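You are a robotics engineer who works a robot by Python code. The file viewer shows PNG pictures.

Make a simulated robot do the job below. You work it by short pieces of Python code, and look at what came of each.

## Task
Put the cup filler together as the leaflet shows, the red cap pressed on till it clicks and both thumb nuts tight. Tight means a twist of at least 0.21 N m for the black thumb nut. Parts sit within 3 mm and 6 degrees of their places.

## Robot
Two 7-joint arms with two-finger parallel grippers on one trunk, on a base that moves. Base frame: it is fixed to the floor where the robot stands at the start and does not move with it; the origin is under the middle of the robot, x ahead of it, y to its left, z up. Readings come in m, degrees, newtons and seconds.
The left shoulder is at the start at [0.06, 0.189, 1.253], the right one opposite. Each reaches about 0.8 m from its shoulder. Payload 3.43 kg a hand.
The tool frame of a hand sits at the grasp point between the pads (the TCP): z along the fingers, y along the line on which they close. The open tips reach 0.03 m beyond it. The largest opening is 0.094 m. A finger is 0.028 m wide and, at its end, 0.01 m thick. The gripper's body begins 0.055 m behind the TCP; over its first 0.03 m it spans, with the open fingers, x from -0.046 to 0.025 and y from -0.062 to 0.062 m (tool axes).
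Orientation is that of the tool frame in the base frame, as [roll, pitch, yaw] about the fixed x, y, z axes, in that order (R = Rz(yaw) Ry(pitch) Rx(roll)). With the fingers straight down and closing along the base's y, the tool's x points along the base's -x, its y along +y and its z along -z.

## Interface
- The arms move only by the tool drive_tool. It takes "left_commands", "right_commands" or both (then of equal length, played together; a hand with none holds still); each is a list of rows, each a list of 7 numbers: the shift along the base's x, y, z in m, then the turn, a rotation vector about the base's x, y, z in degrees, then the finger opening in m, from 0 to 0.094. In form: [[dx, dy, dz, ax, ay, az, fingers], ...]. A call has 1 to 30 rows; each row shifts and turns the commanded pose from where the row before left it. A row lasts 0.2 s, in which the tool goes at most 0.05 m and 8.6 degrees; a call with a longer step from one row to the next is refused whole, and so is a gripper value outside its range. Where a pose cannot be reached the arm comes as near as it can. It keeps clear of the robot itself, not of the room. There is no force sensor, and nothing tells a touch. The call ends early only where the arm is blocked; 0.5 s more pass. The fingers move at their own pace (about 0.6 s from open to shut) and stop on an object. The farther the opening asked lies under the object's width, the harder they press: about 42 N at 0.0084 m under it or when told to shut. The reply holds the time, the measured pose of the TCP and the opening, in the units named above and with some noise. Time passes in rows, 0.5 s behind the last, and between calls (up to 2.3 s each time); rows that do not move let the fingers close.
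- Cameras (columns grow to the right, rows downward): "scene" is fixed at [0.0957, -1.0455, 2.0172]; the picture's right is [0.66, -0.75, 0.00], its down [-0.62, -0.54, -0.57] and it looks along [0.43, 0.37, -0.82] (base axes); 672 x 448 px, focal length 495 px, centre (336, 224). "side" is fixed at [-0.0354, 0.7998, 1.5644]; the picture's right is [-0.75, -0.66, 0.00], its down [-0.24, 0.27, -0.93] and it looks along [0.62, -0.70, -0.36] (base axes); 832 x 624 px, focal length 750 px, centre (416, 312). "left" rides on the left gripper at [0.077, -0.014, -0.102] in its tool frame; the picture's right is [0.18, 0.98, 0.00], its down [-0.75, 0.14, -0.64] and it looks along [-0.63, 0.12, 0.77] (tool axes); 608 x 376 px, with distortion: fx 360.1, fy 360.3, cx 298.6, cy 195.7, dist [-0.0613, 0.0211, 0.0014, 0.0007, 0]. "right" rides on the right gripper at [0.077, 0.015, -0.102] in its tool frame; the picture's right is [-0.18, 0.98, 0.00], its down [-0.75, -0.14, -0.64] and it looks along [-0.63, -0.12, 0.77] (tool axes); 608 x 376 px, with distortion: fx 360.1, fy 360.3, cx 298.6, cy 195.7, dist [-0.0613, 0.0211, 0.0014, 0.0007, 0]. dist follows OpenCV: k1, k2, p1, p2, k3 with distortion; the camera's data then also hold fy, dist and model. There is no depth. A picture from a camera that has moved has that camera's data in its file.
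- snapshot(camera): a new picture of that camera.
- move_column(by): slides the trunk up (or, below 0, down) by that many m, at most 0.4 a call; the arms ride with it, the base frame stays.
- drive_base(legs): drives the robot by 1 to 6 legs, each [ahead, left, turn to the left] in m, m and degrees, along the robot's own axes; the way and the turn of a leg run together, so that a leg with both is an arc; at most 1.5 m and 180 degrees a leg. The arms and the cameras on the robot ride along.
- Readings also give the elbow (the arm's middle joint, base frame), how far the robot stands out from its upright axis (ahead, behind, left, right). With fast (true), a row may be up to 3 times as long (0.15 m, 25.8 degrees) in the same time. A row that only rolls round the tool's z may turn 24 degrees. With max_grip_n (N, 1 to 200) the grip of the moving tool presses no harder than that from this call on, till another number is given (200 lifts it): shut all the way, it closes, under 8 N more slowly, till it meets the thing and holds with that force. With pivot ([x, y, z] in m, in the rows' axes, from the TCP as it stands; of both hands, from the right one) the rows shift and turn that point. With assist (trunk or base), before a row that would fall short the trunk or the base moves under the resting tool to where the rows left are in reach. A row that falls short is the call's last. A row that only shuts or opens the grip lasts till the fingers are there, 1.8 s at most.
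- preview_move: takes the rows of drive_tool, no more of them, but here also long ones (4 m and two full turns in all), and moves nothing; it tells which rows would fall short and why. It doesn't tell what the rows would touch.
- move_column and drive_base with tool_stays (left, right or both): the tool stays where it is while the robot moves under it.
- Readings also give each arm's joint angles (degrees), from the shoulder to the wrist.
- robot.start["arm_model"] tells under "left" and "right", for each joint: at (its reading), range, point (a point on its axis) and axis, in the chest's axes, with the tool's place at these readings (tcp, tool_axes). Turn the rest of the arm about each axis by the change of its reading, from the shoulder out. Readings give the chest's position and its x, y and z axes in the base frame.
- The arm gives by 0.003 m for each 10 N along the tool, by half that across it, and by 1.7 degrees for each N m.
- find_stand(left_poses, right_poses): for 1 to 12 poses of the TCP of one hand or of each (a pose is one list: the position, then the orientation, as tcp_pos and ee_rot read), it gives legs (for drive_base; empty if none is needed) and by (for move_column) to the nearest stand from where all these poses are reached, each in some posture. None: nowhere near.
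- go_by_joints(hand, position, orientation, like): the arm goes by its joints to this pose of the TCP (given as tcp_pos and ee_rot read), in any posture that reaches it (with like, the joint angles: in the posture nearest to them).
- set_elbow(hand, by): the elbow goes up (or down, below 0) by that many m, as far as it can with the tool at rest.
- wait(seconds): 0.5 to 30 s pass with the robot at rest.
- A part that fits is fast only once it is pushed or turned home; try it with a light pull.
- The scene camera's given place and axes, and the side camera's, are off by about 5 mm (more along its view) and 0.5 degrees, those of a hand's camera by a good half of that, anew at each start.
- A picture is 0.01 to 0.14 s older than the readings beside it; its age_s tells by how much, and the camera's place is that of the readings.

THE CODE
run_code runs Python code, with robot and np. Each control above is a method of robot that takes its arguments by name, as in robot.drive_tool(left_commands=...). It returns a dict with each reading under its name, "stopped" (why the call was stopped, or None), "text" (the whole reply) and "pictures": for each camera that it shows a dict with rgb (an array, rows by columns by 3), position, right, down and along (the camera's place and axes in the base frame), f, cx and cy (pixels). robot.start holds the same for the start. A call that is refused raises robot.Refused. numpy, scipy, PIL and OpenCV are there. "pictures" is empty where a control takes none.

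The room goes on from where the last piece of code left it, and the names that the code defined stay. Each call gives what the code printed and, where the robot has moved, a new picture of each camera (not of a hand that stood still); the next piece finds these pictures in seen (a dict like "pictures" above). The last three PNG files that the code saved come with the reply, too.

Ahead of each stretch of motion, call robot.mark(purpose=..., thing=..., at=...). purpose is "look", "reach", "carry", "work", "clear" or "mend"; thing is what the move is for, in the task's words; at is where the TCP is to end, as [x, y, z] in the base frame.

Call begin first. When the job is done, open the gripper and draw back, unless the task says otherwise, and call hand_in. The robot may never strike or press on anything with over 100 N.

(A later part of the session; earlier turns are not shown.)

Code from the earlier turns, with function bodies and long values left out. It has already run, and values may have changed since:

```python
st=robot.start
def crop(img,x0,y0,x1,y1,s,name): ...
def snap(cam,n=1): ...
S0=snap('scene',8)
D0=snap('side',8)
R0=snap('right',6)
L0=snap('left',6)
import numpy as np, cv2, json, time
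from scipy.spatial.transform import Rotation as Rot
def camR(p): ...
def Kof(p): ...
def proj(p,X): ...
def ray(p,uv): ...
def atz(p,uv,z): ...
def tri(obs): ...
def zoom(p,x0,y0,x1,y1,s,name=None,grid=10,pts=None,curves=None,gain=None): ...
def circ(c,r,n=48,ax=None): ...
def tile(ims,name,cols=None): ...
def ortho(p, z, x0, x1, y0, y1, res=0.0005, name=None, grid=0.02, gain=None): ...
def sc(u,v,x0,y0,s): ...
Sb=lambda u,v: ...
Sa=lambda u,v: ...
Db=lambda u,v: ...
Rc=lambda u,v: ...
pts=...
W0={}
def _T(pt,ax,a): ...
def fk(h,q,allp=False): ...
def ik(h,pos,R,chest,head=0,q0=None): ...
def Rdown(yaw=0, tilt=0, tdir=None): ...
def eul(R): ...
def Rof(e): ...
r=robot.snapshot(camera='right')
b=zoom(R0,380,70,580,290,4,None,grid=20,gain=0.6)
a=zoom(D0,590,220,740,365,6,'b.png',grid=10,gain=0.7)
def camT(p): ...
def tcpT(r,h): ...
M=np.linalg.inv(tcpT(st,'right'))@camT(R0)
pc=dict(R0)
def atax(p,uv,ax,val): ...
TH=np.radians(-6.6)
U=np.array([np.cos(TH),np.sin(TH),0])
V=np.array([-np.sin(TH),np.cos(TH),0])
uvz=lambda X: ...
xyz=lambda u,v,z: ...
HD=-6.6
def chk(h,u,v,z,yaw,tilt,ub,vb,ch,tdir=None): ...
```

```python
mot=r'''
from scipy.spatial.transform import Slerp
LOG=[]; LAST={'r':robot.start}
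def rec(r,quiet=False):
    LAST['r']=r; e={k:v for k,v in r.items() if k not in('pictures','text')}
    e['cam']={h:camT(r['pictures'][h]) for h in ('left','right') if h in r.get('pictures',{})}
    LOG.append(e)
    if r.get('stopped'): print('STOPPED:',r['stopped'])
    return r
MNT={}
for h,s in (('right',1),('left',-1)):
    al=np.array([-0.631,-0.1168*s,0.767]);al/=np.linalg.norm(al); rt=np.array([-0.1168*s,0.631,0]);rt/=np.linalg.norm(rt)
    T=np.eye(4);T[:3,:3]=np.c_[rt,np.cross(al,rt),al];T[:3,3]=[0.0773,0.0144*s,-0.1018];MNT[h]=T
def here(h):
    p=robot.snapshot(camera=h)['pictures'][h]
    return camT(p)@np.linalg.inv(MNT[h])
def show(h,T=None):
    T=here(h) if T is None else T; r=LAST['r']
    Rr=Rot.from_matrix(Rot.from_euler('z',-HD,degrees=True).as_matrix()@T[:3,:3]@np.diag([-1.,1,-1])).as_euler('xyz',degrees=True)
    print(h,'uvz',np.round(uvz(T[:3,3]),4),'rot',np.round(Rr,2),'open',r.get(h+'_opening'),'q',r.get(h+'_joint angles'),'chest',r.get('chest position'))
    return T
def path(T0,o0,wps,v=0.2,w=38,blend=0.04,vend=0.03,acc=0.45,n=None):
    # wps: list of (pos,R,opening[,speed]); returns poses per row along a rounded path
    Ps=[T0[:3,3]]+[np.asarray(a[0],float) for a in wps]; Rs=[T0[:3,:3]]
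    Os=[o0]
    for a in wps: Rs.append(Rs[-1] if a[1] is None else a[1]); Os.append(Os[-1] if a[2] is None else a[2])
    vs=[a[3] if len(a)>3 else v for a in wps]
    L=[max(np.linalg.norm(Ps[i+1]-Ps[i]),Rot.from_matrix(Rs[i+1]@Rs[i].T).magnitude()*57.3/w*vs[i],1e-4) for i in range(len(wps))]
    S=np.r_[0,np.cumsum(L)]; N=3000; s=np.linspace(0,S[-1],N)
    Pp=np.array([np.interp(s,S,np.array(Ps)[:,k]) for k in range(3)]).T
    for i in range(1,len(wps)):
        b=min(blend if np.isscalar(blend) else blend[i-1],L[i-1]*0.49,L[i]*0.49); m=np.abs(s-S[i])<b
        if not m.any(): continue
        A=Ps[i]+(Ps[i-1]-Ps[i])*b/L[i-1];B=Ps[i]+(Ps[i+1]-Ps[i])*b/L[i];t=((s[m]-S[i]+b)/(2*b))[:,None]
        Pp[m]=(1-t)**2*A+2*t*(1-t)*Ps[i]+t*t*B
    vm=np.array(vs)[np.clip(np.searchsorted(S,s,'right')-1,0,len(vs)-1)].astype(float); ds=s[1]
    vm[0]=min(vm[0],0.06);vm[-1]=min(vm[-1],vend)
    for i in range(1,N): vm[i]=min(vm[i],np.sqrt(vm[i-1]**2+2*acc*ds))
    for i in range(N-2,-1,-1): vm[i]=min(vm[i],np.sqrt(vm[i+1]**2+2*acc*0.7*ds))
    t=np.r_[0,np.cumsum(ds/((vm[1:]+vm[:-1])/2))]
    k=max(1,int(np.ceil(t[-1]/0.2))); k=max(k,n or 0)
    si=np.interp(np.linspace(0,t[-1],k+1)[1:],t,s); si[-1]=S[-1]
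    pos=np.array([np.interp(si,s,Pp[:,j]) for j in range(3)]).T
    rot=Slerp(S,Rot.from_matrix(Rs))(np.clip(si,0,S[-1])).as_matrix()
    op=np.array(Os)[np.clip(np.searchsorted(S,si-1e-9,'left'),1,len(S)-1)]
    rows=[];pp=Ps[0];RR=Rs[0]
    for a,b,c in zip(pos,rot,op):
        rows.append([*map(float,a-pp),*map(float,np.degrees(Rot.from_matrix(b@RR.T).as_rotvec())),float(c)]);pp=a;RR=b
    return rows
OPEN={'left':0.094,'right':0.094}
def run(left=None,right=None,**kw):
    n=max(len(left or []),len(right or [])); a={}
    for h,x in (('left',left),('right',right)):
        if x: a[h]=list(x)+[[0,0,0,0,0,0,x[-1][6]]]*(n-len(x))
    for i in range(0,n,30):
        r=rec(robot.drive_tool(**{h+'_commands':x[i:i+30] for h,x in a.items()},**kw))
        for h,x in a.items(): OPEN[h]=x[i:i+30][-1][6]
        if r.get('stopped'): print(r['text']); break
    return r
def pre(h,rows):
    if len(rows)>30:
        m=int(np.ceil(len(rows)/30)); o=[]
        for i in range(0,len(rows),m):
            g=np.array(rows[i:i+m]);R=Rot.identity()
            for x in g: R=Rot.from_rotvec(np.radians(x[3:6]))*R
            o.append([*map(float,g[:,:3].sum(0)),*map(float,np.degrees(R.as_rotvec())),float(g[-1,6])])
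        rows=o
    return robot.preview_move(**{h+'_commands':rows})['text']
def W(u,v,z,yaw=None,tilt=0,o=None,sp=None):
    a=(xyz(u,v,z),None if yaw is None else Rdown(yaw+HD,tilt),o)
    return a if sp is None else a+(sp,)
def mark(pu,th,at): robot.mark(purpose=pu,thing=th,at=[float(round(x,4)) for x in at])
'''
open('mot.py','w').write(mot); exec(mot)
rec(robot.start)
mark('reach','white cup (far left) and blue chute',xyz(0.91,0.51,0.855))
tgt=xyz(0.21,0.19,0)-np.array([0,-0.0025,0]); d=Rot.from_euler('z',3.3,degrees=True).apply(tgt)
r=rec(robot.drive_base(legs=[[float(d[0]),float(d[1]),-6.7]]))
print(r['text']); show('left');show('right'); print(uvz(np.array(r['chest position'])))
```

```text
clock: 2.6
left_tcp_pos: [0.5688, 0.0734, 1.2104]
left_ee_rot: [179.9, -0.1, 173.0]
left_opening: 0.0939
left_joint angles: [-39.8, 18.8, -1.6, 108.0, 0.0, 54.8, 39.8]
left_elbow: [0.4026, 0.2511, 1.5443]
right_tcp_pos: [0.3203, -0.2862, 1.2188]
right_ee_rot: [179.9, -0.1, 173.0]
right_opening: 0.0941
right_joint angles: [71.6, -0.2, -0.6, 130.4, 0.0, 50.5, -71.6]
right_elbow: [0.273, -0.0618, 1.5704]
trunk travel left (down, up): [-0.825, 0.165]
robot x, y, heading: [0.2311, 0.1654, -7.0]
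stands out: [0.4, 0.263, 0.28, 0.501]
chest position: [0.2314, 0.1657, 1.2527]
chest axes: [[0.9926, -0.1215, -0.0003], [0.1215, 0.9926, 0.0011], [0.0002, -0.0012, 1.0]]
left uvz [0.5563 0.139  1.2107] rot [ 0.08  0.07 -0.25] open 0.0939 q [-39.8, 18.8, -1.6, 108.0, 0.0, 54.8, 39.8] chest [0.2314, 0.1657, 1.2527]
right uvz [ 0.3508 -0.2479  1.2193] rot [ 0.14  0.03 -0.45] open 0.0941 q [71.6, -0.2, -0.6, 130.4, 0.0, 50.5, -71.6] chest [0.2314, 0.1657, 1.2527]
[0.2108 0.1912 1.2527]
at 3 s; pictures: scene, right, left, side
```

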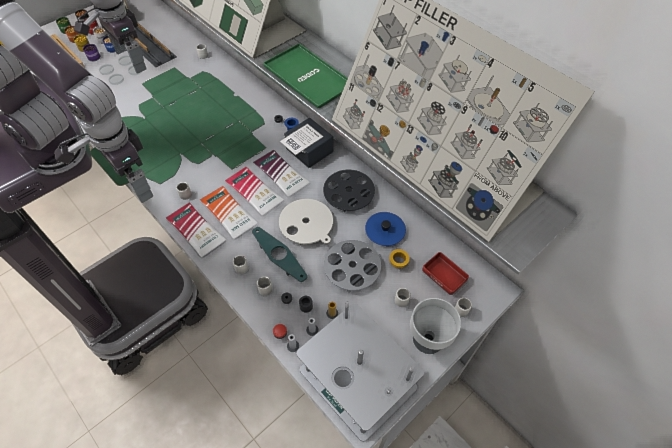

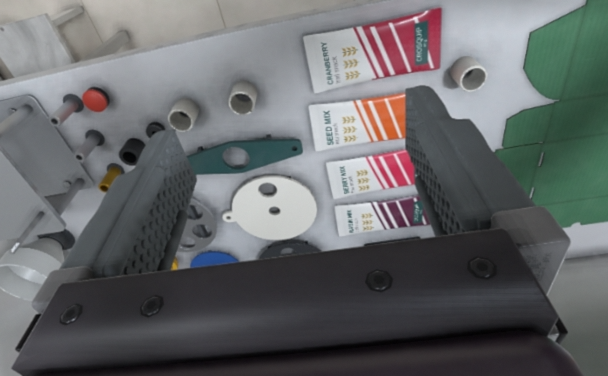

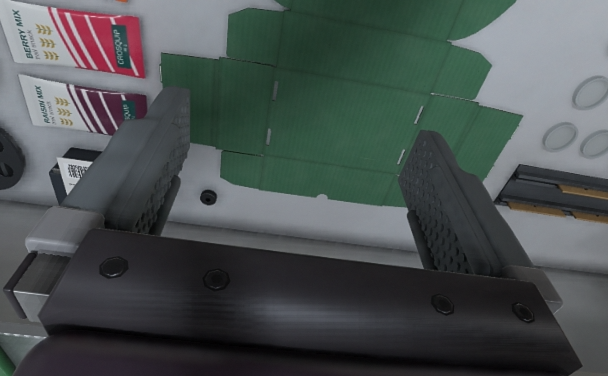

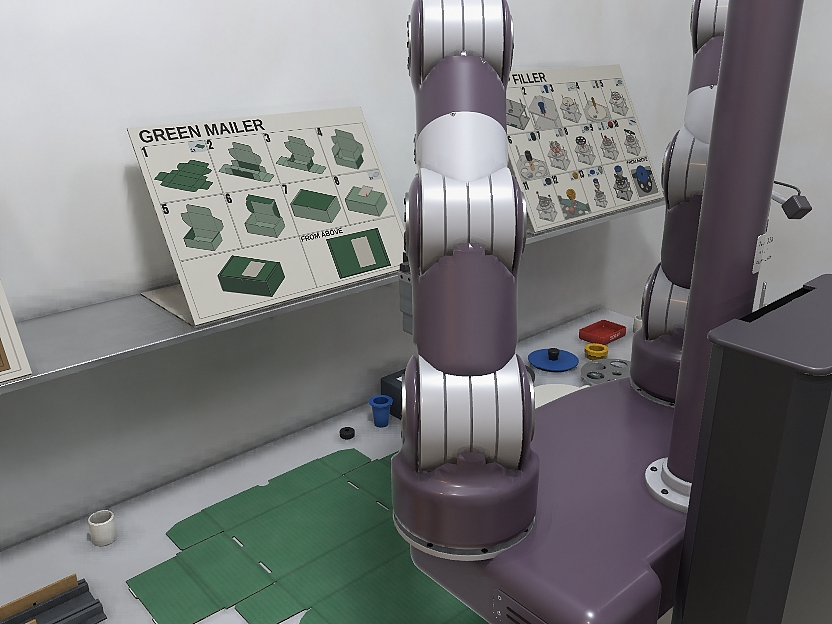

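```python
V_={}
def keep(name,h,n=6):
    p=snap(h,n); p.pop('r'); p['h']=h; p['T']=camT(p)@np.linalg.inv(MNT[h]) if h in MNT else None
    p['open']=LAST['r'].get(h+'_opening'); p['name']=name; V_[name]=p; return p
for n,p,h in (('R0',R0,'right'),('L0',L0,'left'),('S0',S0,'scene'),('D0',D0,'side')):
    p['h']=h;p['name']=n;p['open']=0.094;p['T']=camT(p)@np.linalg.inv(MNT[h]) if h in MNT else None;V_[n]=p
R1=keep('R1','right');L1=keep('L1','left');D1=keep('D1','side',3)
rl=path(here('left'),0.094,[W(0.72,0.46,1.0,8,28,0.06),W(0.865,0.503,0.915,10,35,0.06)],v=0.2,blend=0.1)
rr=path(here('right'),0.094,[W(0.70,-0.06,1.02,0,28,0.056),W(0.855,-0.04,0.93,0,35,0.056)],v=0.2,blend=0.1)
print(len(rl),len(rr)); print(pre('left',rl+[[*(xyz(0.045,0.007,-0.06)),0,0,0,0.06]])); print(pre('right',rr+[[*(xyz(0.045,0,-0.06)),0,0,0,0.056]]))
```

```text
17 18
left hand would fall short: row 18 (row 18: the arm can't take that pose from this posture; short by 0.045 m and 0.0 degrees; another posture of the arm reaches the last pose; with assist the robot looks for a place from which the rows are in reach)
every row is in reach
at 3 s; pictures: scene, side
```

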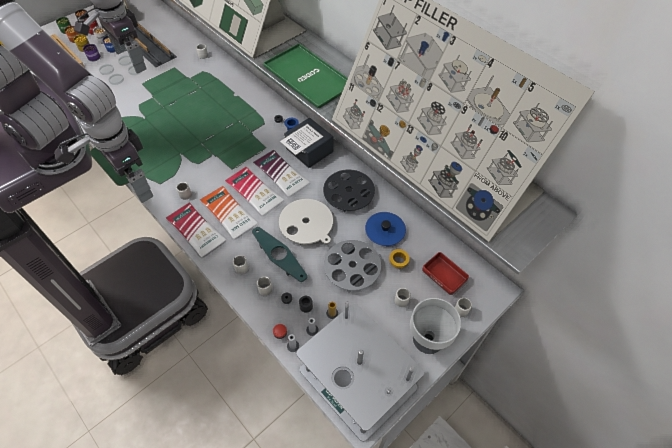

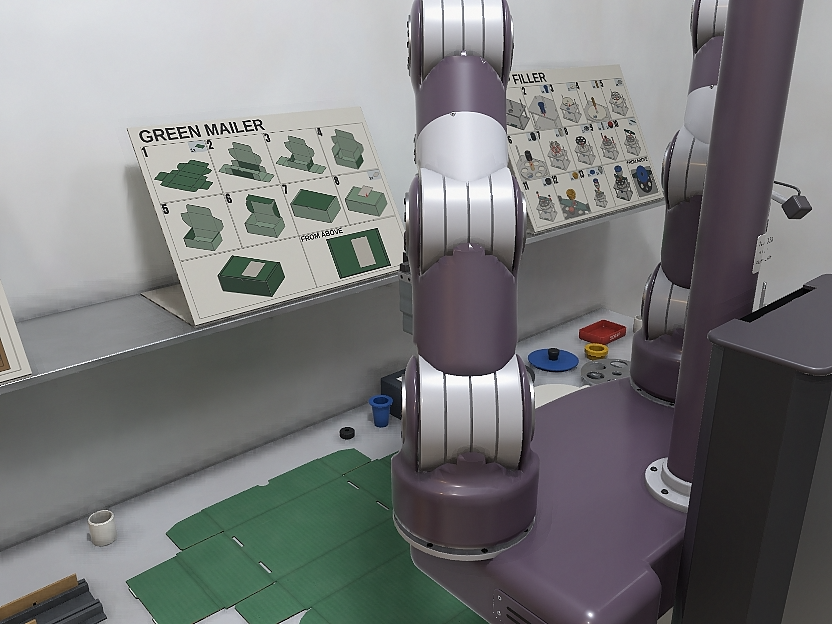

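```python
mark('reach','white cup (far left) and blue chute',xyz(0.91,0.51,0.855))
rec(robot.move_column(by=-0.08))
R2=keep('R2','right',4);L2=keep('L2','left',4)
rl=path(here('left'),0.094,[W(0.72,0.46,0.99,8,28,0.06),W(0.865,0.503,0.915,10,35,0.06)],v=0.2,blend=0.1)
rr=path(here('right'),0.094,[W(0.70,-0.06,1.01,0,28,0.056),W(0.855,-0.04,0.93,0,35,0.056)],v=0.2,blend=0.1)
a=pre('left',rl+[[*(xyz(0.045,0.007,-0.06)),0,0,0,0.06]]); b=pre('right',rr+[[*(xyz(0.045,0,-0.06)),0,0,0,0.056]]); print(a,b)
if a.startswith('every') and b.startswith('every'):
    r=run(rl,rr); show('left');show('right')
    R3=keep('R3','right');L3=keep('L3','left')
```

```text
left hand would fall short: row 17 (row 17: joint 5 at its end (1 is at the shoulder); short by 0.019 m and 0.0 degrees; another posture of the arm reaches the last pose; with assist the robot looks for a place from which the rows are in reach) every row is in reach
at 4 s; pictures: scene, right, left, side
```

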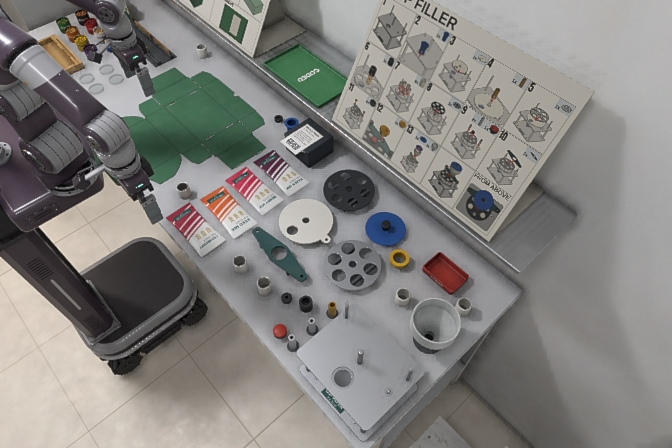

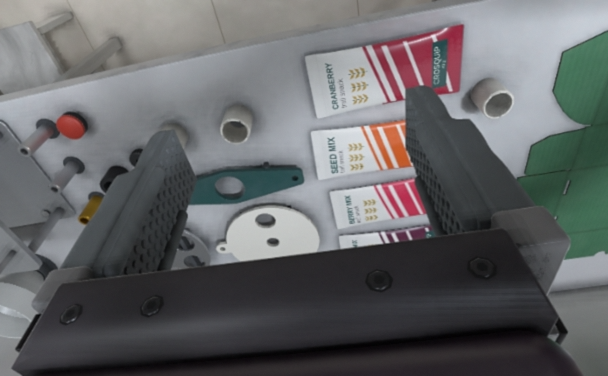

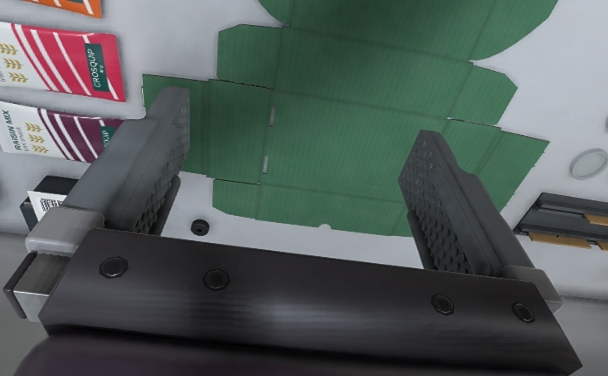

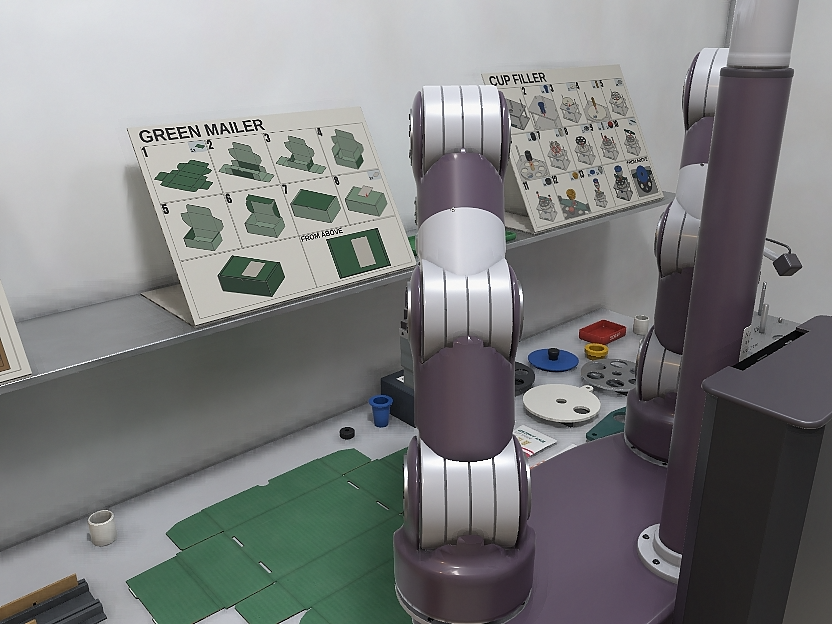

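```python
def tryrun(rl=None,rr=None,el=[],er=[],**kw):
    ok=True
    for h,x,e in (('left',rl,el),('right',rr,er)):
        if x:
            t=pre(h,x+e)
            if not t.startswith('every'): print(h,t); ok=False
    if ok:
        r=run(rl,rr,**kw)
        for h,x in (('left',rl),('right',rr)):
            if x: show(h)
    return ok
rl=path(here('left'),0.094,[W(0.70,0.45,0.97,8,8,0.06),W(0.868,0.503,0.912,11,30,0.06)],v=0.2,blend=0.1)
rr=path(here('right'),0.094,[W(0.68,-0.06,0.99,0,8,0.056),W(0.858,-0.04,0.928,0,30,0.056)],v=0.2,blend=0.1)
if tryrun(rl,rr,[[*(xyz(0.043,0.007,-0.058)),0,0,0,0.06]],[[*(xyz(0.043,0,-0.055)),0,0,0,0.056]]):
    R3=keep('R3','right');L3=keep('L3','left')
```

```text
left uvz [0.8683 0.5038 0.9109] rot [  0.04 -30.09  10.97] open 0.0599 q [12.2, 62.0, 6.3, 71.1, 2.7, 10.4, -3.5] chest [0.2343, 0.1656, 1.174]
right uvz [ 0.8565 -0.0386  0.9276] rot [ -0.12 -29.66   0.06] open 0.0562 q [4.5, 56.2, 7.9, 77.5, 15.5, 8.9, -19.9] chest [0.2343, 0.1656, 1.174]
at 9 s; pictures: scene, right, left, side
```

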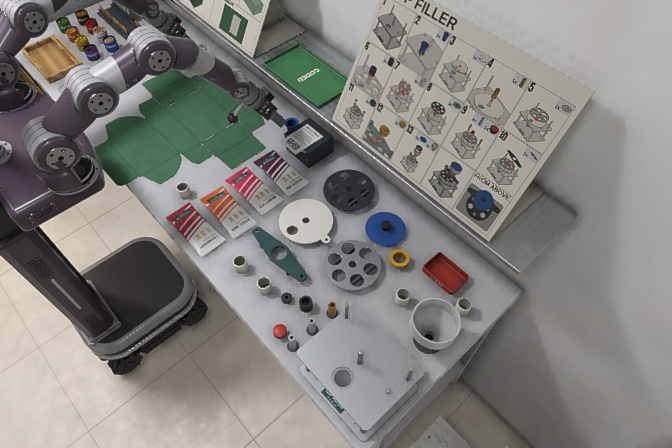

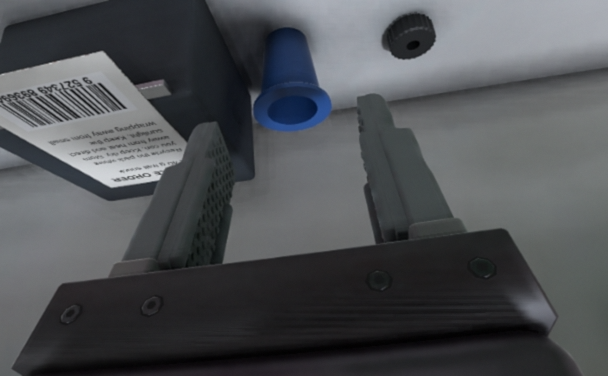

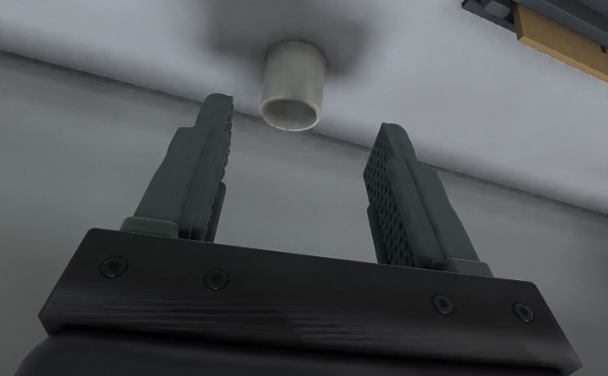

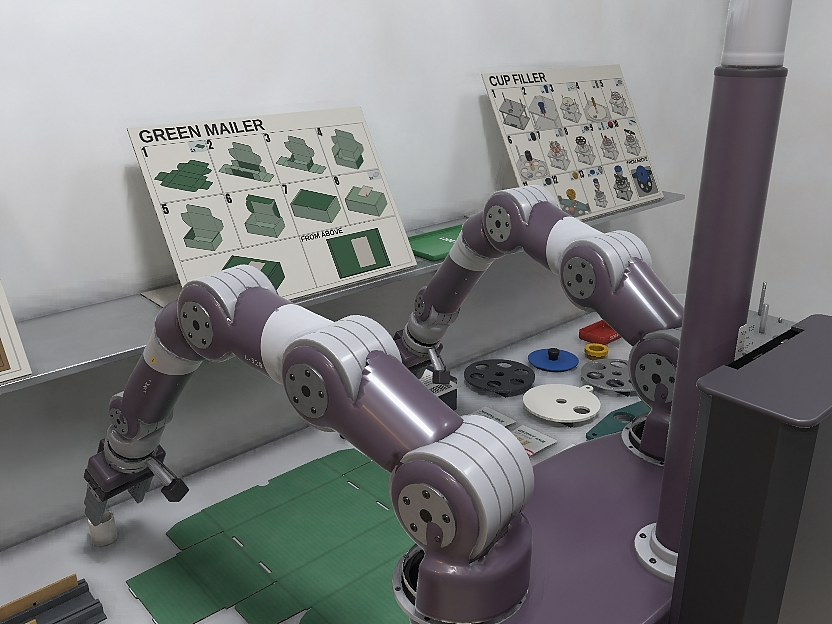

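```python
cal=r'''
from scipy.sparse import lil_matrix
def dT(x):
    T=np.eye(4);T[:3,:3]=Rot.from_rotvec(x[3:6]).as_matrix();T[:3,3]=x[:3];return T
CAL={k:np.zeros(6) for k in('left','right','scene','side')}
VD={}
def setT(p,T):
    q={k:p[k] for k in p if k in('f','fy','cx','cy','dist','rgb','rgbf','h','open','name')}
    q['position']=T[:3,3];q['right'],q['down'],q['along']=T[:3,0],T[:3,1],T[:3,2];return q
def C(n,cal=None,vd=None):
    p=V_[n] if isinstance(n,str) else n; cal=CAL if cal is None else cal
    d=(VD if vd is None else vd).get(p.get('name'))
    if p['h'] in MNT: return setT(p,p['T']@(dT(d) if d is not None else np.eye(4))@MNT[p['h']]@dT(cal[p['h']]))
    return setT(p,camT(p)@dT(cal[p['h']]))
def CT(n,cal=None):
    p=V_[n] if isinstance(n,str) else n; cal=CAL if cal is None else cal
    return setT(p,MNT[p['h']]@dT(cal[p['h']]))
def gmask(n,grow=5):
    p=V_[n]; H_,W_=p['rgb'].shape[:2]; m=np.ones((H_,W_),np.uint8)
    if p['h'] not in MNT: return m
    c=CT(n);o=p['open']/2
    for s in(-1,1):
        for (x,y0,y1,z0,z1) in((0.0145,0,0.010,0,0.031),(0.0145,0,0.014,-0.05,0.006),(0.017,0,0.017,-0.06,-0.039)):
            q=proj(c,[[a*x,s*(o+b),z] for a in(-1,1) for b in(y0,y1) for z in(z0,z1)])
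            cv2.fillConvexPoly(m,cv2.convexHull(np.round(q).astype(np.int32)),0)
    b=np.array([[0,376],[14,345],[60,283],[505,228],[560,310],[608,376]]) if p['h']=='right' else np.array([[0,376],[36,320],[90,228],[530,280],[580,345],[608,376]])
    cv2.fillPoly(m,[b.astype(np.int32)],0)
    return cv2.erode(m,np.ones((2*grow+1,2*grow+1),np.uint8))
def gray(p): 
    a=p['rgbf'] if 'rgbf' in p else p['rgb'].astype(np.float32)
    return a.mean(2).astype(np.float32)
def patch(c,g,X,half,res,m=None):
    k=np.arange(-half,half+1)*res; A,B=np.meshgrid(k,k)
    uv=proj(c,np.c_[X[0]+A.ravel(),X[1]+B.ravel(),np.full(A.size,X[2])]).astype(np.float32)
    if ((X-c['position'])@c['along'])<0.05 or uv.min()<2 or uv[:,0].max()>g.shape[1]-3 or uv[:,1].max()>g.shape[0]-3: return None
    if m is not None and not m[uv[:,1].astype(int),uv[:,0].astype(int)].all(): return None
    return cv2.remap(g,uv[:,0].reshape(A.shape),uv[:,1].reshape(A.shape),cv2.INTER_CUBIC)
def tracks(ref,others,z,nmax=150,res=0.0006,half=14,srch=20,thr=0.88,region=None,mind=9):
    c=C(ref);g=gray(c);m=gmask(ref,12)
    f=cv2.goodFeaturesToTrack(cv2.GaussianBlur(g,(0,0),1.0),nmax*3,0.01,mind,mask=m,blockSize=7).reshape(-1,2)
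    O={n:(C(n),gray(V_[n]),gmask(n,2)) for n in others}; out=[]
    for uv in f:
        X=atz(c,uv,z)
        if region is not None and not region(uvz(X)): continue
        a=patch(c,g,X,half,res,gmask_c(ref))
        if a is None: continue
        ob={ref:np.array(uv,float)}
        for n,(c2,g2,m2) in O.items():
            if patch(c2,g2,X,half,res,m2) is None: continue
            b=patch(c2,g2,X,half+srch,res)
            if b is None: continue
            s1=np.linalg.norm(X-c['position'])/c['f']/res*0.8; s2=np.linalg.norm(X-c2['position'])/c2['f']/res*0.8
            aa=cv2.GaussianBlur(a,(0,0),np.sqrt(max(s2**2-s1**2,0))*0.8+0.5); bb=cv2.GaussianBlur(b,(0,0),np.sqrt(max(s1**2-s2**2,0))*0.8+0.5)
            R=cv2.matchTemplate(bb,aa,cv2.TM_CCOEFF_NORMED); i,j=np.unravel_index(R.argmax(),R.shape)
            if R[i,j]<thr or min(i,j)<1 or max(i,j)>=2*srch: continue
            gx=(R[i,j+1]-R[i,j-1])/2;gy=(R[i+1,j]-R[i-1,j])/2
            Hs=np.array([[R[i,j+1]+R[i,j-1]-2*R[i,j],(R[i+1,j+1]+R[i-1,j-1]-R[i+1,j-1]-R[i-1,j+1])/4],[0,R[i+1,j]+R[i-1,j]-2*R[i,j]]]);Hs[1,0]=Hs[0,1]
            ev=np.linalg.eigvalsh(Hs)
            if ev.max()>-0.004 or ev.min()/ev.max()>8: continue
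            d=-np.linalg.solve(Hs,[gx,gy])
            if np.abs(d).max()>1: continue
            ob[n]=proj(c2,X+np.array([(j-srch+d[0])*res,(i-srch+d[1])*res,0]))
        if len(ob)>1: out.append((X,ob))
        if len(out)>=nmax: break
    return out
_gm={}
def gmask_c(n):
    if n not in _gm: _gm[n]=gmask(n,2)
    return _gm[n]
'''
open('cal.py','w').write(cal); exec(cal)
reg=lambda q: q[0]>0.40 and q[0]<0.82 and -0.27<q[1]<0.6
TR=tracks('R2',['R0','R1','L0','L1','L2','D1'],0.808,region=reg,srch=26)+tracks('L0',['R0','R1','L1','L2','R2'],0.808,region=reg,srch=26)+tracks('L2',['L1','L0','R1'],0.806,region=reg,srch=26)
print(len(TR),{n:sum(n in o for _,o in TR) for n in V_})
a=zoom(R3,130,0,450,200,4,None,grid=10,gain=0.6); b=zoom(L3,130,0,450,200,4,None,grid=10,gain=0.6)
tile([a,b],'a.png',1)
```

```text
135 {'R0': 20, 'L0': 71, 'S0': 0, 'D0': 0, 'R1': 107, 'L1': 40, 'D1': 0, 'R2': 79, 'L2': 45, 'R3': 0, 'L3': 0}
at 9 s; pictures: a.png
```

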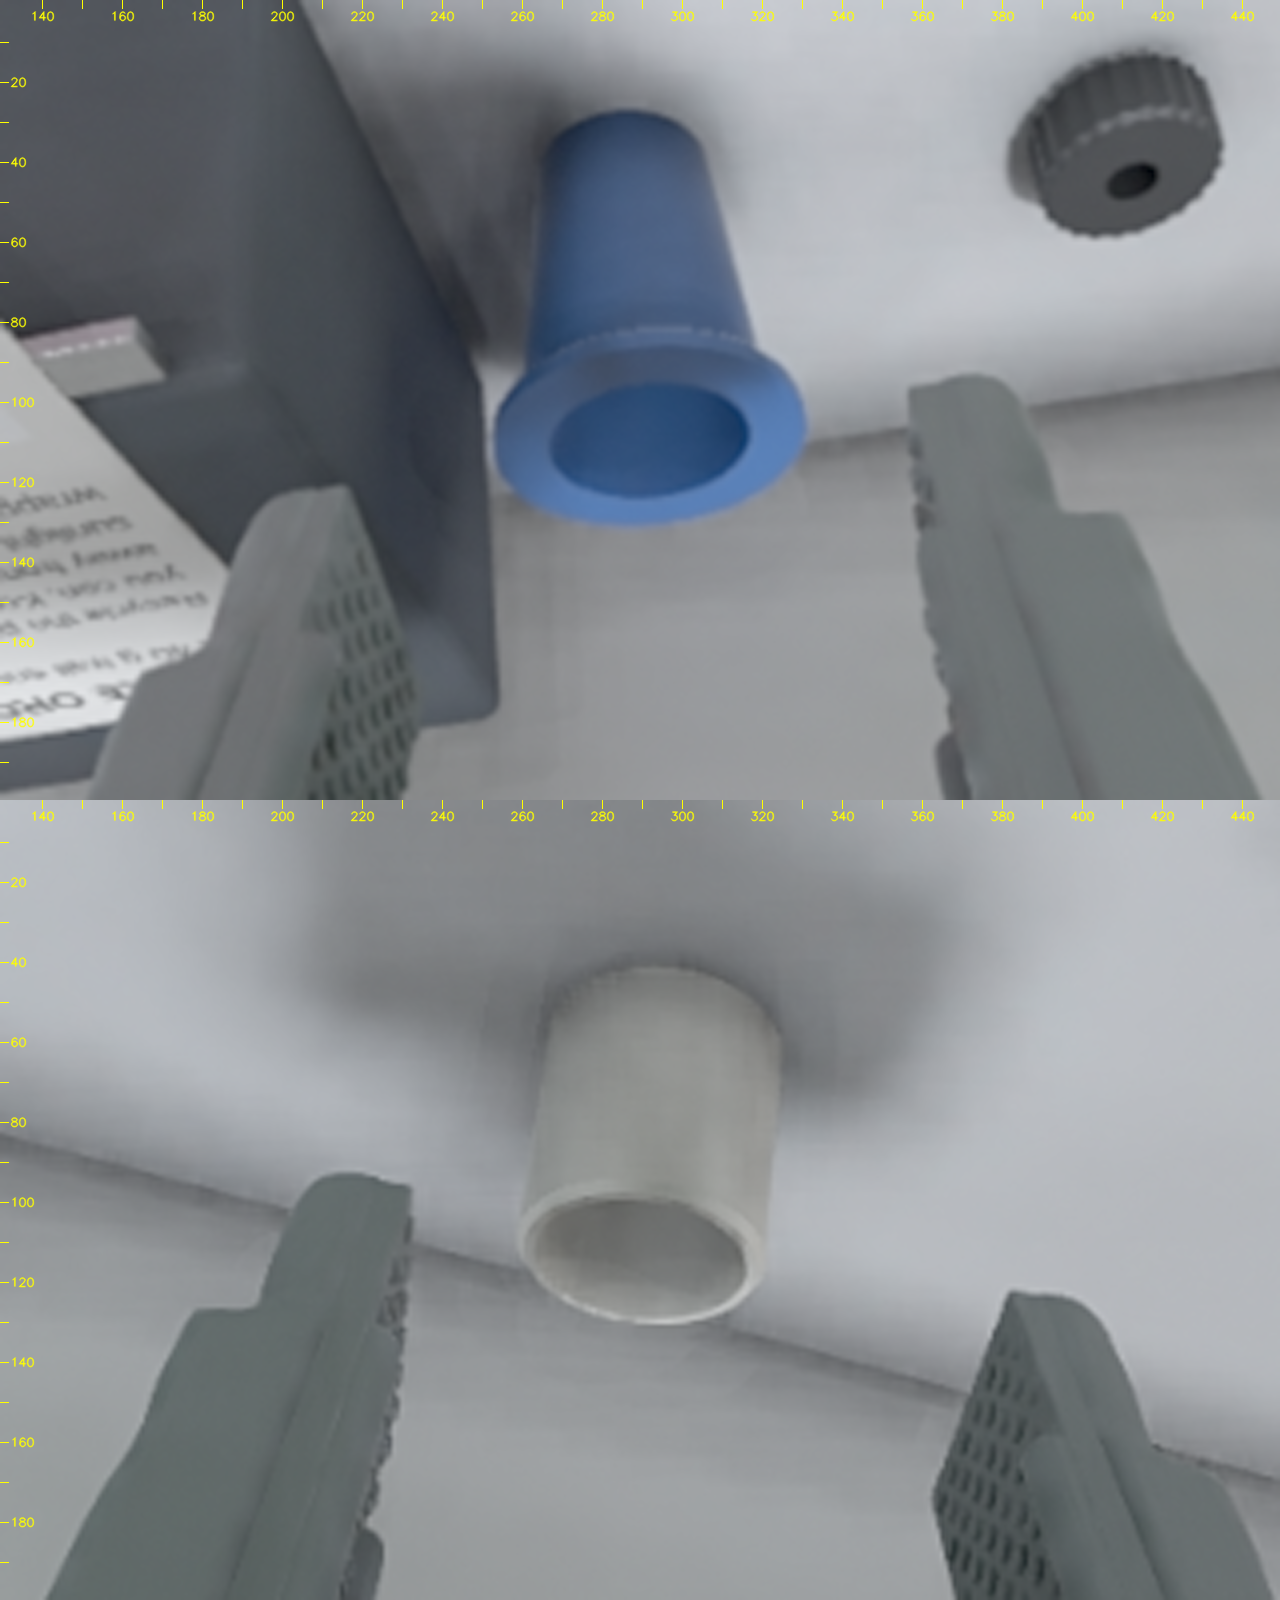

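```python
ims=[]
for n,pp in (('R1',[(173,129),(195,177),(405,88),(405,147)]),('L1',[(190,89),(190,147),(421,130),(398,178)])):
    for q in pp: ims.append(zoom(V_[n],q[0]-12,q[1]-12,q[0]+12,q[1]+12,12,grid=5,gain='auto'))
for n,pp in (('R1',[(70,314),(151,306),(379,281),(482,267)]),('L1',[(114,267),(216,279),(443,304),(523,313)])):
    for q in pp: ims.append(zoom(V_[n],q[0]-18,q[1]-18,q[0]+18,q[1]+18,8,grid=6,gain='auto'))
tile(ims,'a.png',4)
```

```text
at 9 s; pictures: a.png
```

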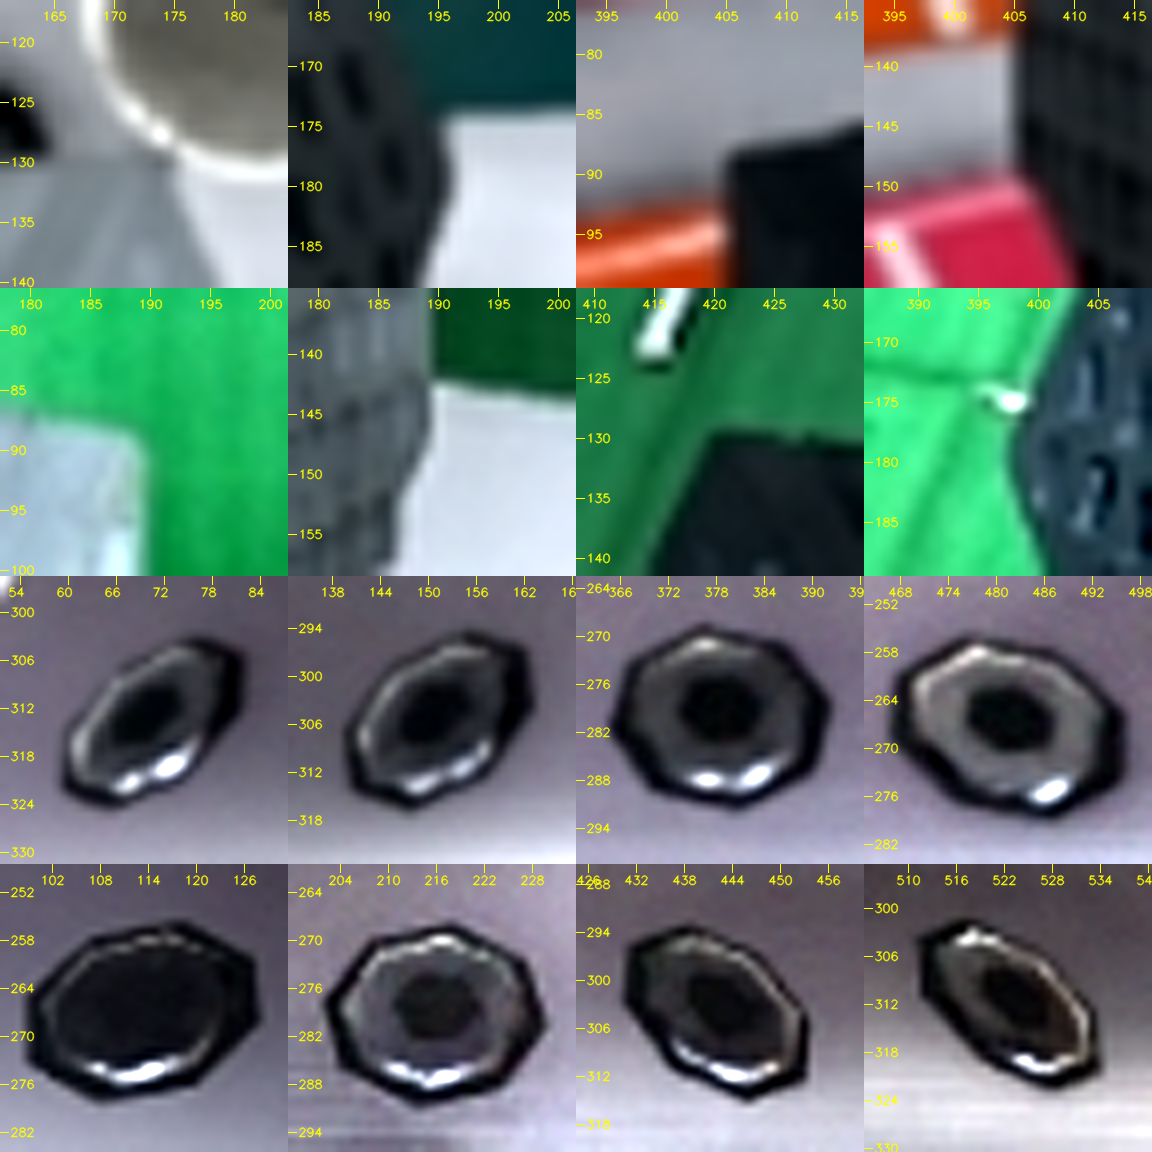

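```python
ba=r'''
import scipy.sparse as sps, scipy.sparse.linalg as spl
PAR={};PRI={};BLK={}
def par(n,val,sig=None,force=False):
    if n not in PAR or force:
        PAR[n]=np.atleast_1d(np.array(val,float)).copy(); PRI[n]=(PAR[n].copy(),np.broadcast_to(1.0 if sig is None else sig,PAR[n].shape).astype(float))
def setpri(n,val,sig): 
    v=np.atleast_1d(np.array(val,float)); PRI[n]=(v,np.broadcast_to(sig,v.shape).astype(float))
for k in('left','right'): par('cal.'+k,np.zeros(6),[.003]*3+[.006]*3)
for k in('scene','side'): par('cal.'+k,np.zeros(6),[.005,.005,.01]+[.009]*3)
VSIG=np.array([.0003]*3+[.001]*3)
def vdeps(n):
    h=V_[n]['h']
    if h in MNT: par('vd.'+n,np.zeros(6),VSIG); return ['cal.'+h,'vd.'+n]
    return ['cal.'+h]
def vT(n,P,tool=False):
    p=V_[n];h=p['h']
    if tool: return MNT[h]@dT(P['cal.'+h])
    if h in MNT: return p['T']@dT(P['vd.'+n])@MNT[h]@dT(P['cal.'+h])
    if 'T0' not in p: p['T0']=camT(p)
    return p['T0']@dT(P['cal.'+h])
def nrm(p,uv):
    d=np.asarray(p['dist'],float) if p.get('dist') is not None else np.zeros(5)
    return cv2.undistortPointsIter(np.asarray(uv,float).reshape(-1,1,2),Kof(p),d,None,None,(3,30,1e-9)).reshape(-1,2)
def addpt(key,n,uv,deps,fn,sig=0.5,tool=False):
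    m=nrm(V_[n],uv)[0];f=V_[n]['f']
    def res(P):
        T=vT(n,P,tool);c=(fn(P)-T[:3,3])@T[:3,:3];return (c[:2]/c[2]-m)*f/sig
    BLK[(key,n)]=((['cal.'+V_[n]['h']] if tool else vdeps(n))+list(deps),res,sig)
def point(name,n,uv,X=None,sig=0.5):
    if X is not None: par(name,X,0.05)
    addpt(name,n,uv,[name],lambda P:P[name],sig)
CIR={}
def defc(name,deps,fn,tool=False): CIR[name]=(list(deps),fn,tool)   # fn(P)->(centre,r[,axes])
def cget(name,P=None):
    o=CIR[name][1](PAR if P is None else P); return np.asarray(o[0],float),float(o[1]),(o[2] if len(o)>2 else None)
def cres(T,m,c,r,ax,f):
    o=T[:3,3]-c;R=T[:3,:3]
    if ax is not None: o=o@ax;R=ax.T@R
    def rho(m):
        v=np.c_[m,np.ones(len(m))]@R.T;q=o[:2]-v[:,:2]*(o[2]/v[:,2])[:,None];return np.hypot(q[:,0],q[:,1])
    e=0.2/f;a=rho(m);gx=(rho(m+[e,0])-a)/0.2;gy=(rho(m+[0,e])-a)/0.2
    return (a-r)/np.hypot(gx,gy)
EDG={}
def addcirc(name,n,uv,sig=0.35):
    deps,fn,tool=CIR[name];m=nrm(V_[n],uv);f=V_[n]['f'];s=sig*max(1,np.sqrt(len(m)/8));EDG[(name,n)]=np.asarray(uv)
    def res(P):
        c,r,ax=cget(name,P);return cres(vT(n,P,tool),m,c,r,ax,f)/s
    BLK[(name,n)]=((['cal.'+V_[n]['h']] if tool else vdeps(n))+deps,res,s)
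def sync():
    for k in CAL: CAL[k]=PAR['cal.'+k].copy()
    for k in PAR:
        if k.startswith('vd.'): VD[k[3:]]=PAR[k].copy()
COV={}
def solve(free=None,it=8,verbose=False):
    names=[k for k in PAR if (free is None or (free(k) if callable(free) else k in free))];idx={};n=0
    for k in names: idx[k]=n;n+=len(PAR[k])
    bl=[(k,b) for k,b in BLK.items() if any(d in idx for d in b[0])]
    for _ in range(it):
        H=np.zeros((n,n));g=np.zeros(n);cost=0
        for k in names:
            i=idx[k];m,s=PRI[k];j=np.arange(i,i+len(m));H[j,j]+=1/s**2;g[j]+=(PAR[k]-m)/s**2
        for key,(deps,res,s) in bl:
            r=res(PAR);cols=[];J=[]
            for d in dict.fromkeys(deps):
                if d not in idx: continue
                for a in range(len(PAR[d])):
                    PAR[d][a]+=1e-6;J.append((res(PAR)-r)/1e-6);PAR[d][a]-=1e-6;cols.append(idx[d]+a)
            J=np.array(J).T;px=r*s;w=1/(1+(px/max(0.7,min(s,1.5)*1.2 if len(r)==2 else 0))**2);cost+=(w*r*r).sum()
            H[np.ix_(cols,cols)]+=J.T@(J*w[:,None]);g[cols]+=J.T@(w*r)
        dx=-np.linalg.solve(H,g)
        for k in names: PAR[k]+=dx[idx[k]:idx[k]+len(PAR[k])]
        if verbose: print(round(cost,1),end=' ')
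        if np.abs(dx).max()<5e-6: break
    sd=np.sqrt(np.diag(np.linalg.inv(H)))
    for k in names: COV[k]=sd[idx[k]:idx[k]+len(PAR[k])]
    sync()
def rep(*ks):
    for k in ks: print(k,np.round(PAR[k]*1000,2),'+-',np.round(COV.get(k,0*PAR[k])*1000,2))
def resid(sel=lambda k,n:True):
    o={}
    for (k,n),(d,res,s) in BLK.items():
        if sel(k,n): r=res(PAR)*s;o[(k,n)]=(len(r),round(float(np.sqrt(np.mean(r**2))),2))
    return o
def cam_(n,tool=False):
    if not tool: vdeps(n)
    return setT(V_[n],vT(n,PAR,tool))
def edges(name,n,srch=3,arc=None,pol=0,N=None,thr=3.0,mask=True,ch=None,add=True,sig=0.35,excl=None):
    # arc: (centre deg, half deg) measured from the direction toward the camera; pol +1: brighter outside
    c,r,ax=cget(name);tool=CIR[name][2];p=cam_(n,tool)
    o=p['position']-c;o=o@ax if ax is not None else o;a0=np.arctan2(o[1],o[0])
    N=N or int(np.clip(2*np.pi*r/np.linalg.norm(o)*p['f']/2.0,16,160))
    t=np.linspace(-np.pi,np.pi,N,endpoint=False)
    if arc is not None:
        arcs=arc if isinstance(arc,list) else [arc]
        t=t[np.any([np.abs((np.degrees(t)-a+180)%360-180)<=b for a,b in arcs],0)]
    def P_(t,r):
        q=np.c_[r*np.cos(t+a0),r*np.sin(t+a0),0*t];return c+(q@ax.T if ax is not None else q)
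    uv=proj(p,P_(t,r));tg=proj(p,P_(t+1e-3,r))-uv;tg/=np.linalg.norm(tg,axis=1)[:,None]
    nn=np.c_[tg[:,1],-tg[:,0]];nn*=np.sign(((proj(p,P_(t,r*1.01))-uv)*nn).sum(1))[:,None]
    img=p['rgbf'].astype(np.float32);m=gmask_c(n) if mask else np.ones(img.shape[:2],np.uint8)
    s=np.arange(-srch-1.5,srch+1.51,0.25);out=[]
    for a,b,d in zip(uv,nn,tg):
        if not(4<a[0]<img.shape[1]-4 and 3<a[1]<img.shape[0]-3) or not m[int(a[1]),int(a[0])]: continue
        if excl is not None and excl(a): continue
        q=(a+s[None,:,None]*b+np.array([-1,0,1.])[:,None,None]*d*0.7).astype(np.float32)
        pr=cv2.remap(img,q[...,0],q[...,1],cv2.INTER_CUBIC).mean(0)
        pr=cv2.GaussianBlur(pr[:,None,:],(1,0),sigmaX=0,sigmaY=1.5)[:,0,:]
        G=np.gradient(pr,0.25,axis=0)
        G=(G@np.asarray(ch,float)) if ch is not None else (G.mean(1) if pol else np.linalg.norm(G,axis=1)/1.73)
        G=G*pol if pol else np.abs(G)
        k=6+np.argmax(G[6:-6])
        if G[k]<thr or G[k]<G[k-1] or G[k]<G[k+1]: continue
        out.append(a+b*(s[k]+0.25*0.5*(G[k-1]-G[k+1])/(G[k-1]-2*G[k]+G[k+1]-1e-9)))
    out=np.array(out)
    if add:
        if len(out)>=4: addcirc(name,n,out,sig)
        else: BLK.pop((name,n),None);EDG.pop((name,n),None)
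    return out
def view(n,names,s=4,pad=12,gain=0.7,box=None,name=None,ed=True,N=60):
    cu=[];pt=[]
    for k in names:
        c,r,ax=cget(k);cu.append(proj(cam_(n,CIR[k][2]),circ(c,r,N,ax)))
        if ed and (k,n) in EDG: pt+=list(EDG[(k,n)])
    A=np.vstack(cu);b=box or (A[:,0].min()-pad,A[:,1].min()-pad,A[:,0].max()+pad,A[:,1].max()+pad)
    return zoom(V_[n],*b,s,name,grid=10 if s>=4 else 20,curves=[np.vstack(cu)]+([np.array(pt)] if pt else []),gain=gain)
def hc(name,xy,z,r,dz=None,sg=1):
    # level circle from parameter names; z may be a list of names that add up
    zs=[z] if isinstance(z,str) else list(z)
    defc(name,[xy,r]+zs,lambda P:(np.r_[P[xy][:2],sum(P[a][0] for a in zs)],P[r][0]))
def drop(k=None,n=None):
    for key in [x for x in BLK if (k is None or x[0]==k or x[0].startswith(k+'.')) and (n is None or x[1]==n)]: BLK.pop(key);EDG.pop(key,None)
'''
open('ba.py','w').write(ba); exec(ba)
for i,(X,ob) in enumerate(TR):
    for n,uv in ob.items(): point('t%d'%i,n,uv,X,0.4)
inv={id(S0):'S0',id(D0):'D0',id(R0):'R0'}
for k,o in pts.items():
    if k in('hop','pin','red','nut1','hole','lid','shb','postLb','postRb'): continue
    for p,uv in o: point('p.'+k,inv[id(p)],uv,W0[k],0.7)
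point('p.cupE','S0',(182,187),W0['cupE'],0.7);point('p.cupE','D0',(532.5,500));point('p.cupE','L0',(256,104),sig=1);point('p.cupE','R0',(537,176),sig=1)
par('tip',[0.013,0.0,0.030],[0.001,0.0004,0.0004])
def tipobs(n,uv,sx,sy,sig=0.6):
    o=V_[n]['open']/2
    addpt('tip%d%d'%(sx,sy),n,uv,['tip'],lambda P:np.array([sx*P['tip'][0],sy*(o+P['tip'][1]),P['tip'][2]]),sig,tool=True)
for n,uv,sx,sy in [('R1',(173.3,129.2),1,-1),('R1',(196.2,178),-1,-1),('R1',(404.8,88),1,1),('R1',(405,147.5),-1,1),('L1',(189.7,88.4),1,-1),('L1',(189.6,147),-1,-1),('L1',(419.8,129.1),1,1),('L1',(397.2,179),-1,1),
   ('R3',(215.9,120.5),1,-1),('R3',(356.5,96),1,1),('L3',(232.3,95.6),1,-1),('L3',(382.2,122),1,1),('L3',(362.5,172),-1,1)]: tipobs(n,uv,sx,sy,0.5 if sx>0 else 1.0)
par('bolt',[0.025,0.034,0.018,-0.06],[0.002,0.02,0.02,0.02])
for n,L in (('R1',[(69.8,313.1),(150.3,304.7),(378.4,279.3),(482,266.3)]),('L1',[(113.3,266.5),(216,278.5),(443.2,303.3),(523.3,311.4)])):
    for uv,(j,s) in zip(L,[(1,-1),(2,-1),(2,1),(1,1)]):
        addpt('bolt%d%d'%(j,s),n,uv,['bolt'],lambda P,j=j,s=s:np.array([P['bolt'][0],s*P['bolt'][j],P['bolt'][3]]),0.5,tool=True)
t=time.time();solve(it=14,verbose=True);print(time.time()-t)
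rep('cal.right','cal.left','cal.scene','cal.side','tip','bolt',*[k for k in PAR if k.startswith('vd.')])
print(resid(lambda k,n:k[:3] in('tip','bol')))
rr_=resid(lambda k,n:k[0]=='t' and k[1].isdigit()); print(np.percentile([v[1] for v in rr_.values()],[50,80,95]))
print(np.percentile([PAR['t%d'%i][2] for i in range(len(TR))],[5,20,50,80,95]))
for k in PAR:
    if k.startswith('p.'): print(k,np.round(uvz(PAR[k]),4),end='; ')
```

```text
1139.9 131.6 60.6 57.8 57.6 57.6 57.6 57.7 57.7 57.7 57.7 57.7 57.5 57.3 5.381993770599365
cal.right [ 2.55 -0.21 -0.86 -5.23  2.68  4.04] +- [0.19 0.44 0.88 2.16 1.22 0.97]
cal.left [-2.49 -0.03 -1.26 -3.27  5.44 -1.04] +- [0.21 0.46 0.88 2.37 1.38 1.02]
cal.scene [ 1.83  1.39 -2.46 -5.66  4.86 -0.52] +- [4.48 4.38 5.76 3.3  3.29 3.64]
cal.side [-1.03  0.82 -1.03  1.4  -2.4   1.83] +- [4.13 4.43 6.49 3.1  3.02 3.39]
tip [13.5   0.65 30.01] +- [0.16 0.23 0.39]
bolt [ 24.11  39.16  21.53 -63.89] +- [0.46 0.36 0.2  0.66]
vd.R2 [ 0.38 -0.1  -0.13  0.04  0.75 -0.94] +- [0.26 0.26 0.26 0.78 0.78 0.73]
vd.R1 [-0.29  0.14  0.17 -0.18 -0.36  0.13] +- [0.26 0.26 0.27 0.73 0.72 0.74]
vd.L0 [ 0.15  0.06  0.08 -0.6   0.87  0.48] +- [0.27 0.28 0.28 0.83 0.81 0.84]
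vd.R0 [-0.13 -0.06 -0.03  0.23 -0.6   0.63] +- [0.29 0.28 0.29 0.83 0.79 0.82]
vd.L1 [-0.19  0.32  0.07 -1.55 -0.76 -0.9 ] +- [0.27 0.27 0.28 0.74 0.77 0.74]
vd.L2 [ 0.09 -0.37 -0.17  1.79 -0.09  0.82] +- [0.27 0.27 0.27 0.8  0.84 0.73]
{('tip1-1', 'R1'): (2, 0.52), ('tip-1-1', 'R1'): (2, 0.51), ('tip11', 'R1'): (2, 0.15), ('tip-11', 'R1'): (2, 0.99), ('tip1-1', 'L1'): (2, 0.38), ('tip-1-1', 'L1'): (2, 0.2), ('tip11', 'L1'): (2, 0.4), ('tip-11', 'L1'): (2, 0.22), ('tip1-1', 'R3'): (2, 0.22), ('tip11', 'R3'): (2, 0.16), ('tip1-1', 'L3'): (2, 0.62), ('tip11', 'L3'): (2, 0.4), ('tip-11', 'L3'): (2, 0.9), ('bolt1-1', 'R1'): (2, 0.2), ('bolt2-1', 'R1'): (2, 0.12), ('bolt21', 'R1'): (2, 0.23), ('bolt11', 'R1'): (2, 0.23), ('bolt1-1', 'L1'): (2, 0.07), ('bolt2-1', 'L1'): (2, 0.16), ('bolt21', 'L1'): (2, 0.13), ('bolt11', 'L1'): (2, 0.15)}
[0.05 0.11 0.18]
[0.7991 0.8027 0.8057 0.8082 0.8123]
p.cupA [ 0.484  -0.3533  0.8393]; p.cupB [ 0.492  -0.4507  0.8396]; p.brass [ 0.5795 -0.6248  0.8507]; p.spacer [ 0.5402 -0.5641  0.8321]; p.sl1 [ 0.5092 -0.6237  0.8576]; p.sl2 [ 0.4446 -0.6245  0.8583]; p.brL [ 0.5852 -0.2962  0.8223]; p.brR [ 0.5843 -0.4955  0.8228]; p.brC [ 0.5846 -0.3964  0.822 ]; p.wC [ 0.7144 -0.3602  0.8202]; p.wH [ 0.6633 -0.3607  0.8197]; p.wT [ 0.7141 -0.4513  0.8208]; p.gC [ 0.7145 -0.5601  0.8195]; p.kC [ 0.8895 -0.3606  0.8198]; p.yel [ 0.8245 -0.6352  0.8217]; p.cupC [ 0.7419 -0.7231  0.8399]; p.cupD [ 0.8385 -0.8506  0.8396]; p.postLt [ 0.5623 -0.6933  0.9987]; p.postRt [ 0.5609 -0.892   0.9976]; p.sht [ 0.5099 -0.7932  0.9818]; p.cupE [ 0.5098 -0.0245  0.8394];
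at 9 s; pictures: none, as the robot has not moved
```

```python
for e in LOG:
    for h,T in e['cam'].items():
        M=np.linalg.inv(tcpT(e,h))@T@np.linalg.inv(MNT[h]); print(e['clock'],h,np.round(M[:3,3]*1000,2),np.round(np.degrees(Rot.from_matrix(M[:3,:3]).as_rotvec()),2))
import copy
sav=copy.deepcopy(PAR)
for sg in ([3e-5]*3+[1e-4]*3,[3e-4]*3+[1e-3]*3,[1e-3]*3+[3e-3]*3):
    for k in PAR:
        if k.startswith('vd.'): setpri(k,np.zeros(6),sg)
    solve(it=6,verbose=True)
    rr_=resid(lambda k,n:k[0]=='t' and k[1].isdigit()); print(np.percentile([v[1] for v in rr_.values()],[50,80,95]),np.percentile([PAR['t%d'%i][2] for i in range(len(TR))],[5,20,50,80,95]))
    rep('cal.right','cal.left')
rep(*[k for k in PAR if k.startswith('vd.')])
```

```text
0.0 left [-0.12  1.4   0.56] [ 0.06 -0.03 -0.1 ]
0.0 right [1.62 0.14 0.12] [-0.11 -0.01  0.02]
57.0 245.6 259.6 259.1 255.7 251.3 [0.14  0.356 0.79 ] [0.8006 0.8069 0.8098 0.8132 0.8257]
cal.right [ 2.39 -0.59 -2.62 -9.45  4.76  4.61] +- [0.14 0.33 0.86 0.93 0.75 0.67]
cal.left [-2.64 -0.33 -3.06 -6.38  6.53 -2.44] +- [0.15 0.32 0.85 0.83 0.79 0.7 ]
246.4 63.9 56.8 56.7 56.6 [0.05 0.11 0.18] [0.7991 0.8027 0.8057 0.8082 0.8123]
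cal.right [ 2.55 -0.21 -0.86 -5.22  2.68  4.04] +- [0.19 0.44 0.88 2.16 1.22 0.97]
cal.left [-2.49 -0.03 -1.26 -3.26  5.44 -1.04] +- [0.21 0.46 0.88 2.37 1.38 1.02]
56.6 52.8 52.8 52.8 52.8 52.8 [0.04   0.1    0.1795] [0.8    0.803  0.8061 0.8084 0.8124]
cal.right [ 2.51  0.08 -0.77 -3.22  2.9   4.  ] +- [0.27 0.55 0.89 3.06 1.75 1.19]
cal.left [-2.44  0.27 -1.16 -1.24  5.12 -1.18] +- [0.28 0.56 0.89 3.24 1.9  1.24]
vd.R2 [ 0.78 -0.37 -0.37 -0.25 -0.   -1.42] +- [0.67 0.7  0.69 1.96 1.96 1.67]
vd.R1 [-0.58  0.2   0.24  0.12 -0.22 -0.06] +- [0.68 0.75 0.7  1.87 1.8  1.67]
vd.L0 [ 0.1   0.18  0.1  -1.06  0.7   0.74] +- [0.7  0.85 0.82 1.99 1.98 1.75]
vd.R0 [-0.43  0.05 -0.1  -0.05 -1.08  0.65] +- [0.87 0.88 0.88 2.01 2.03 1.87]
vd.L1 [-0.15  0.44  0.2  -1.33 -0.25  0.07] +- [0.8  0.79 0.79 1.98 2.16 1.81]
vd.L2 [ 0.43 -0.53 -0.19  1.7   0.16  1.65] +- [0.76 0.75 0.76 2.03 2.26 1.8 ]
at 9 s; pictures: none, as the robot has not moved
```

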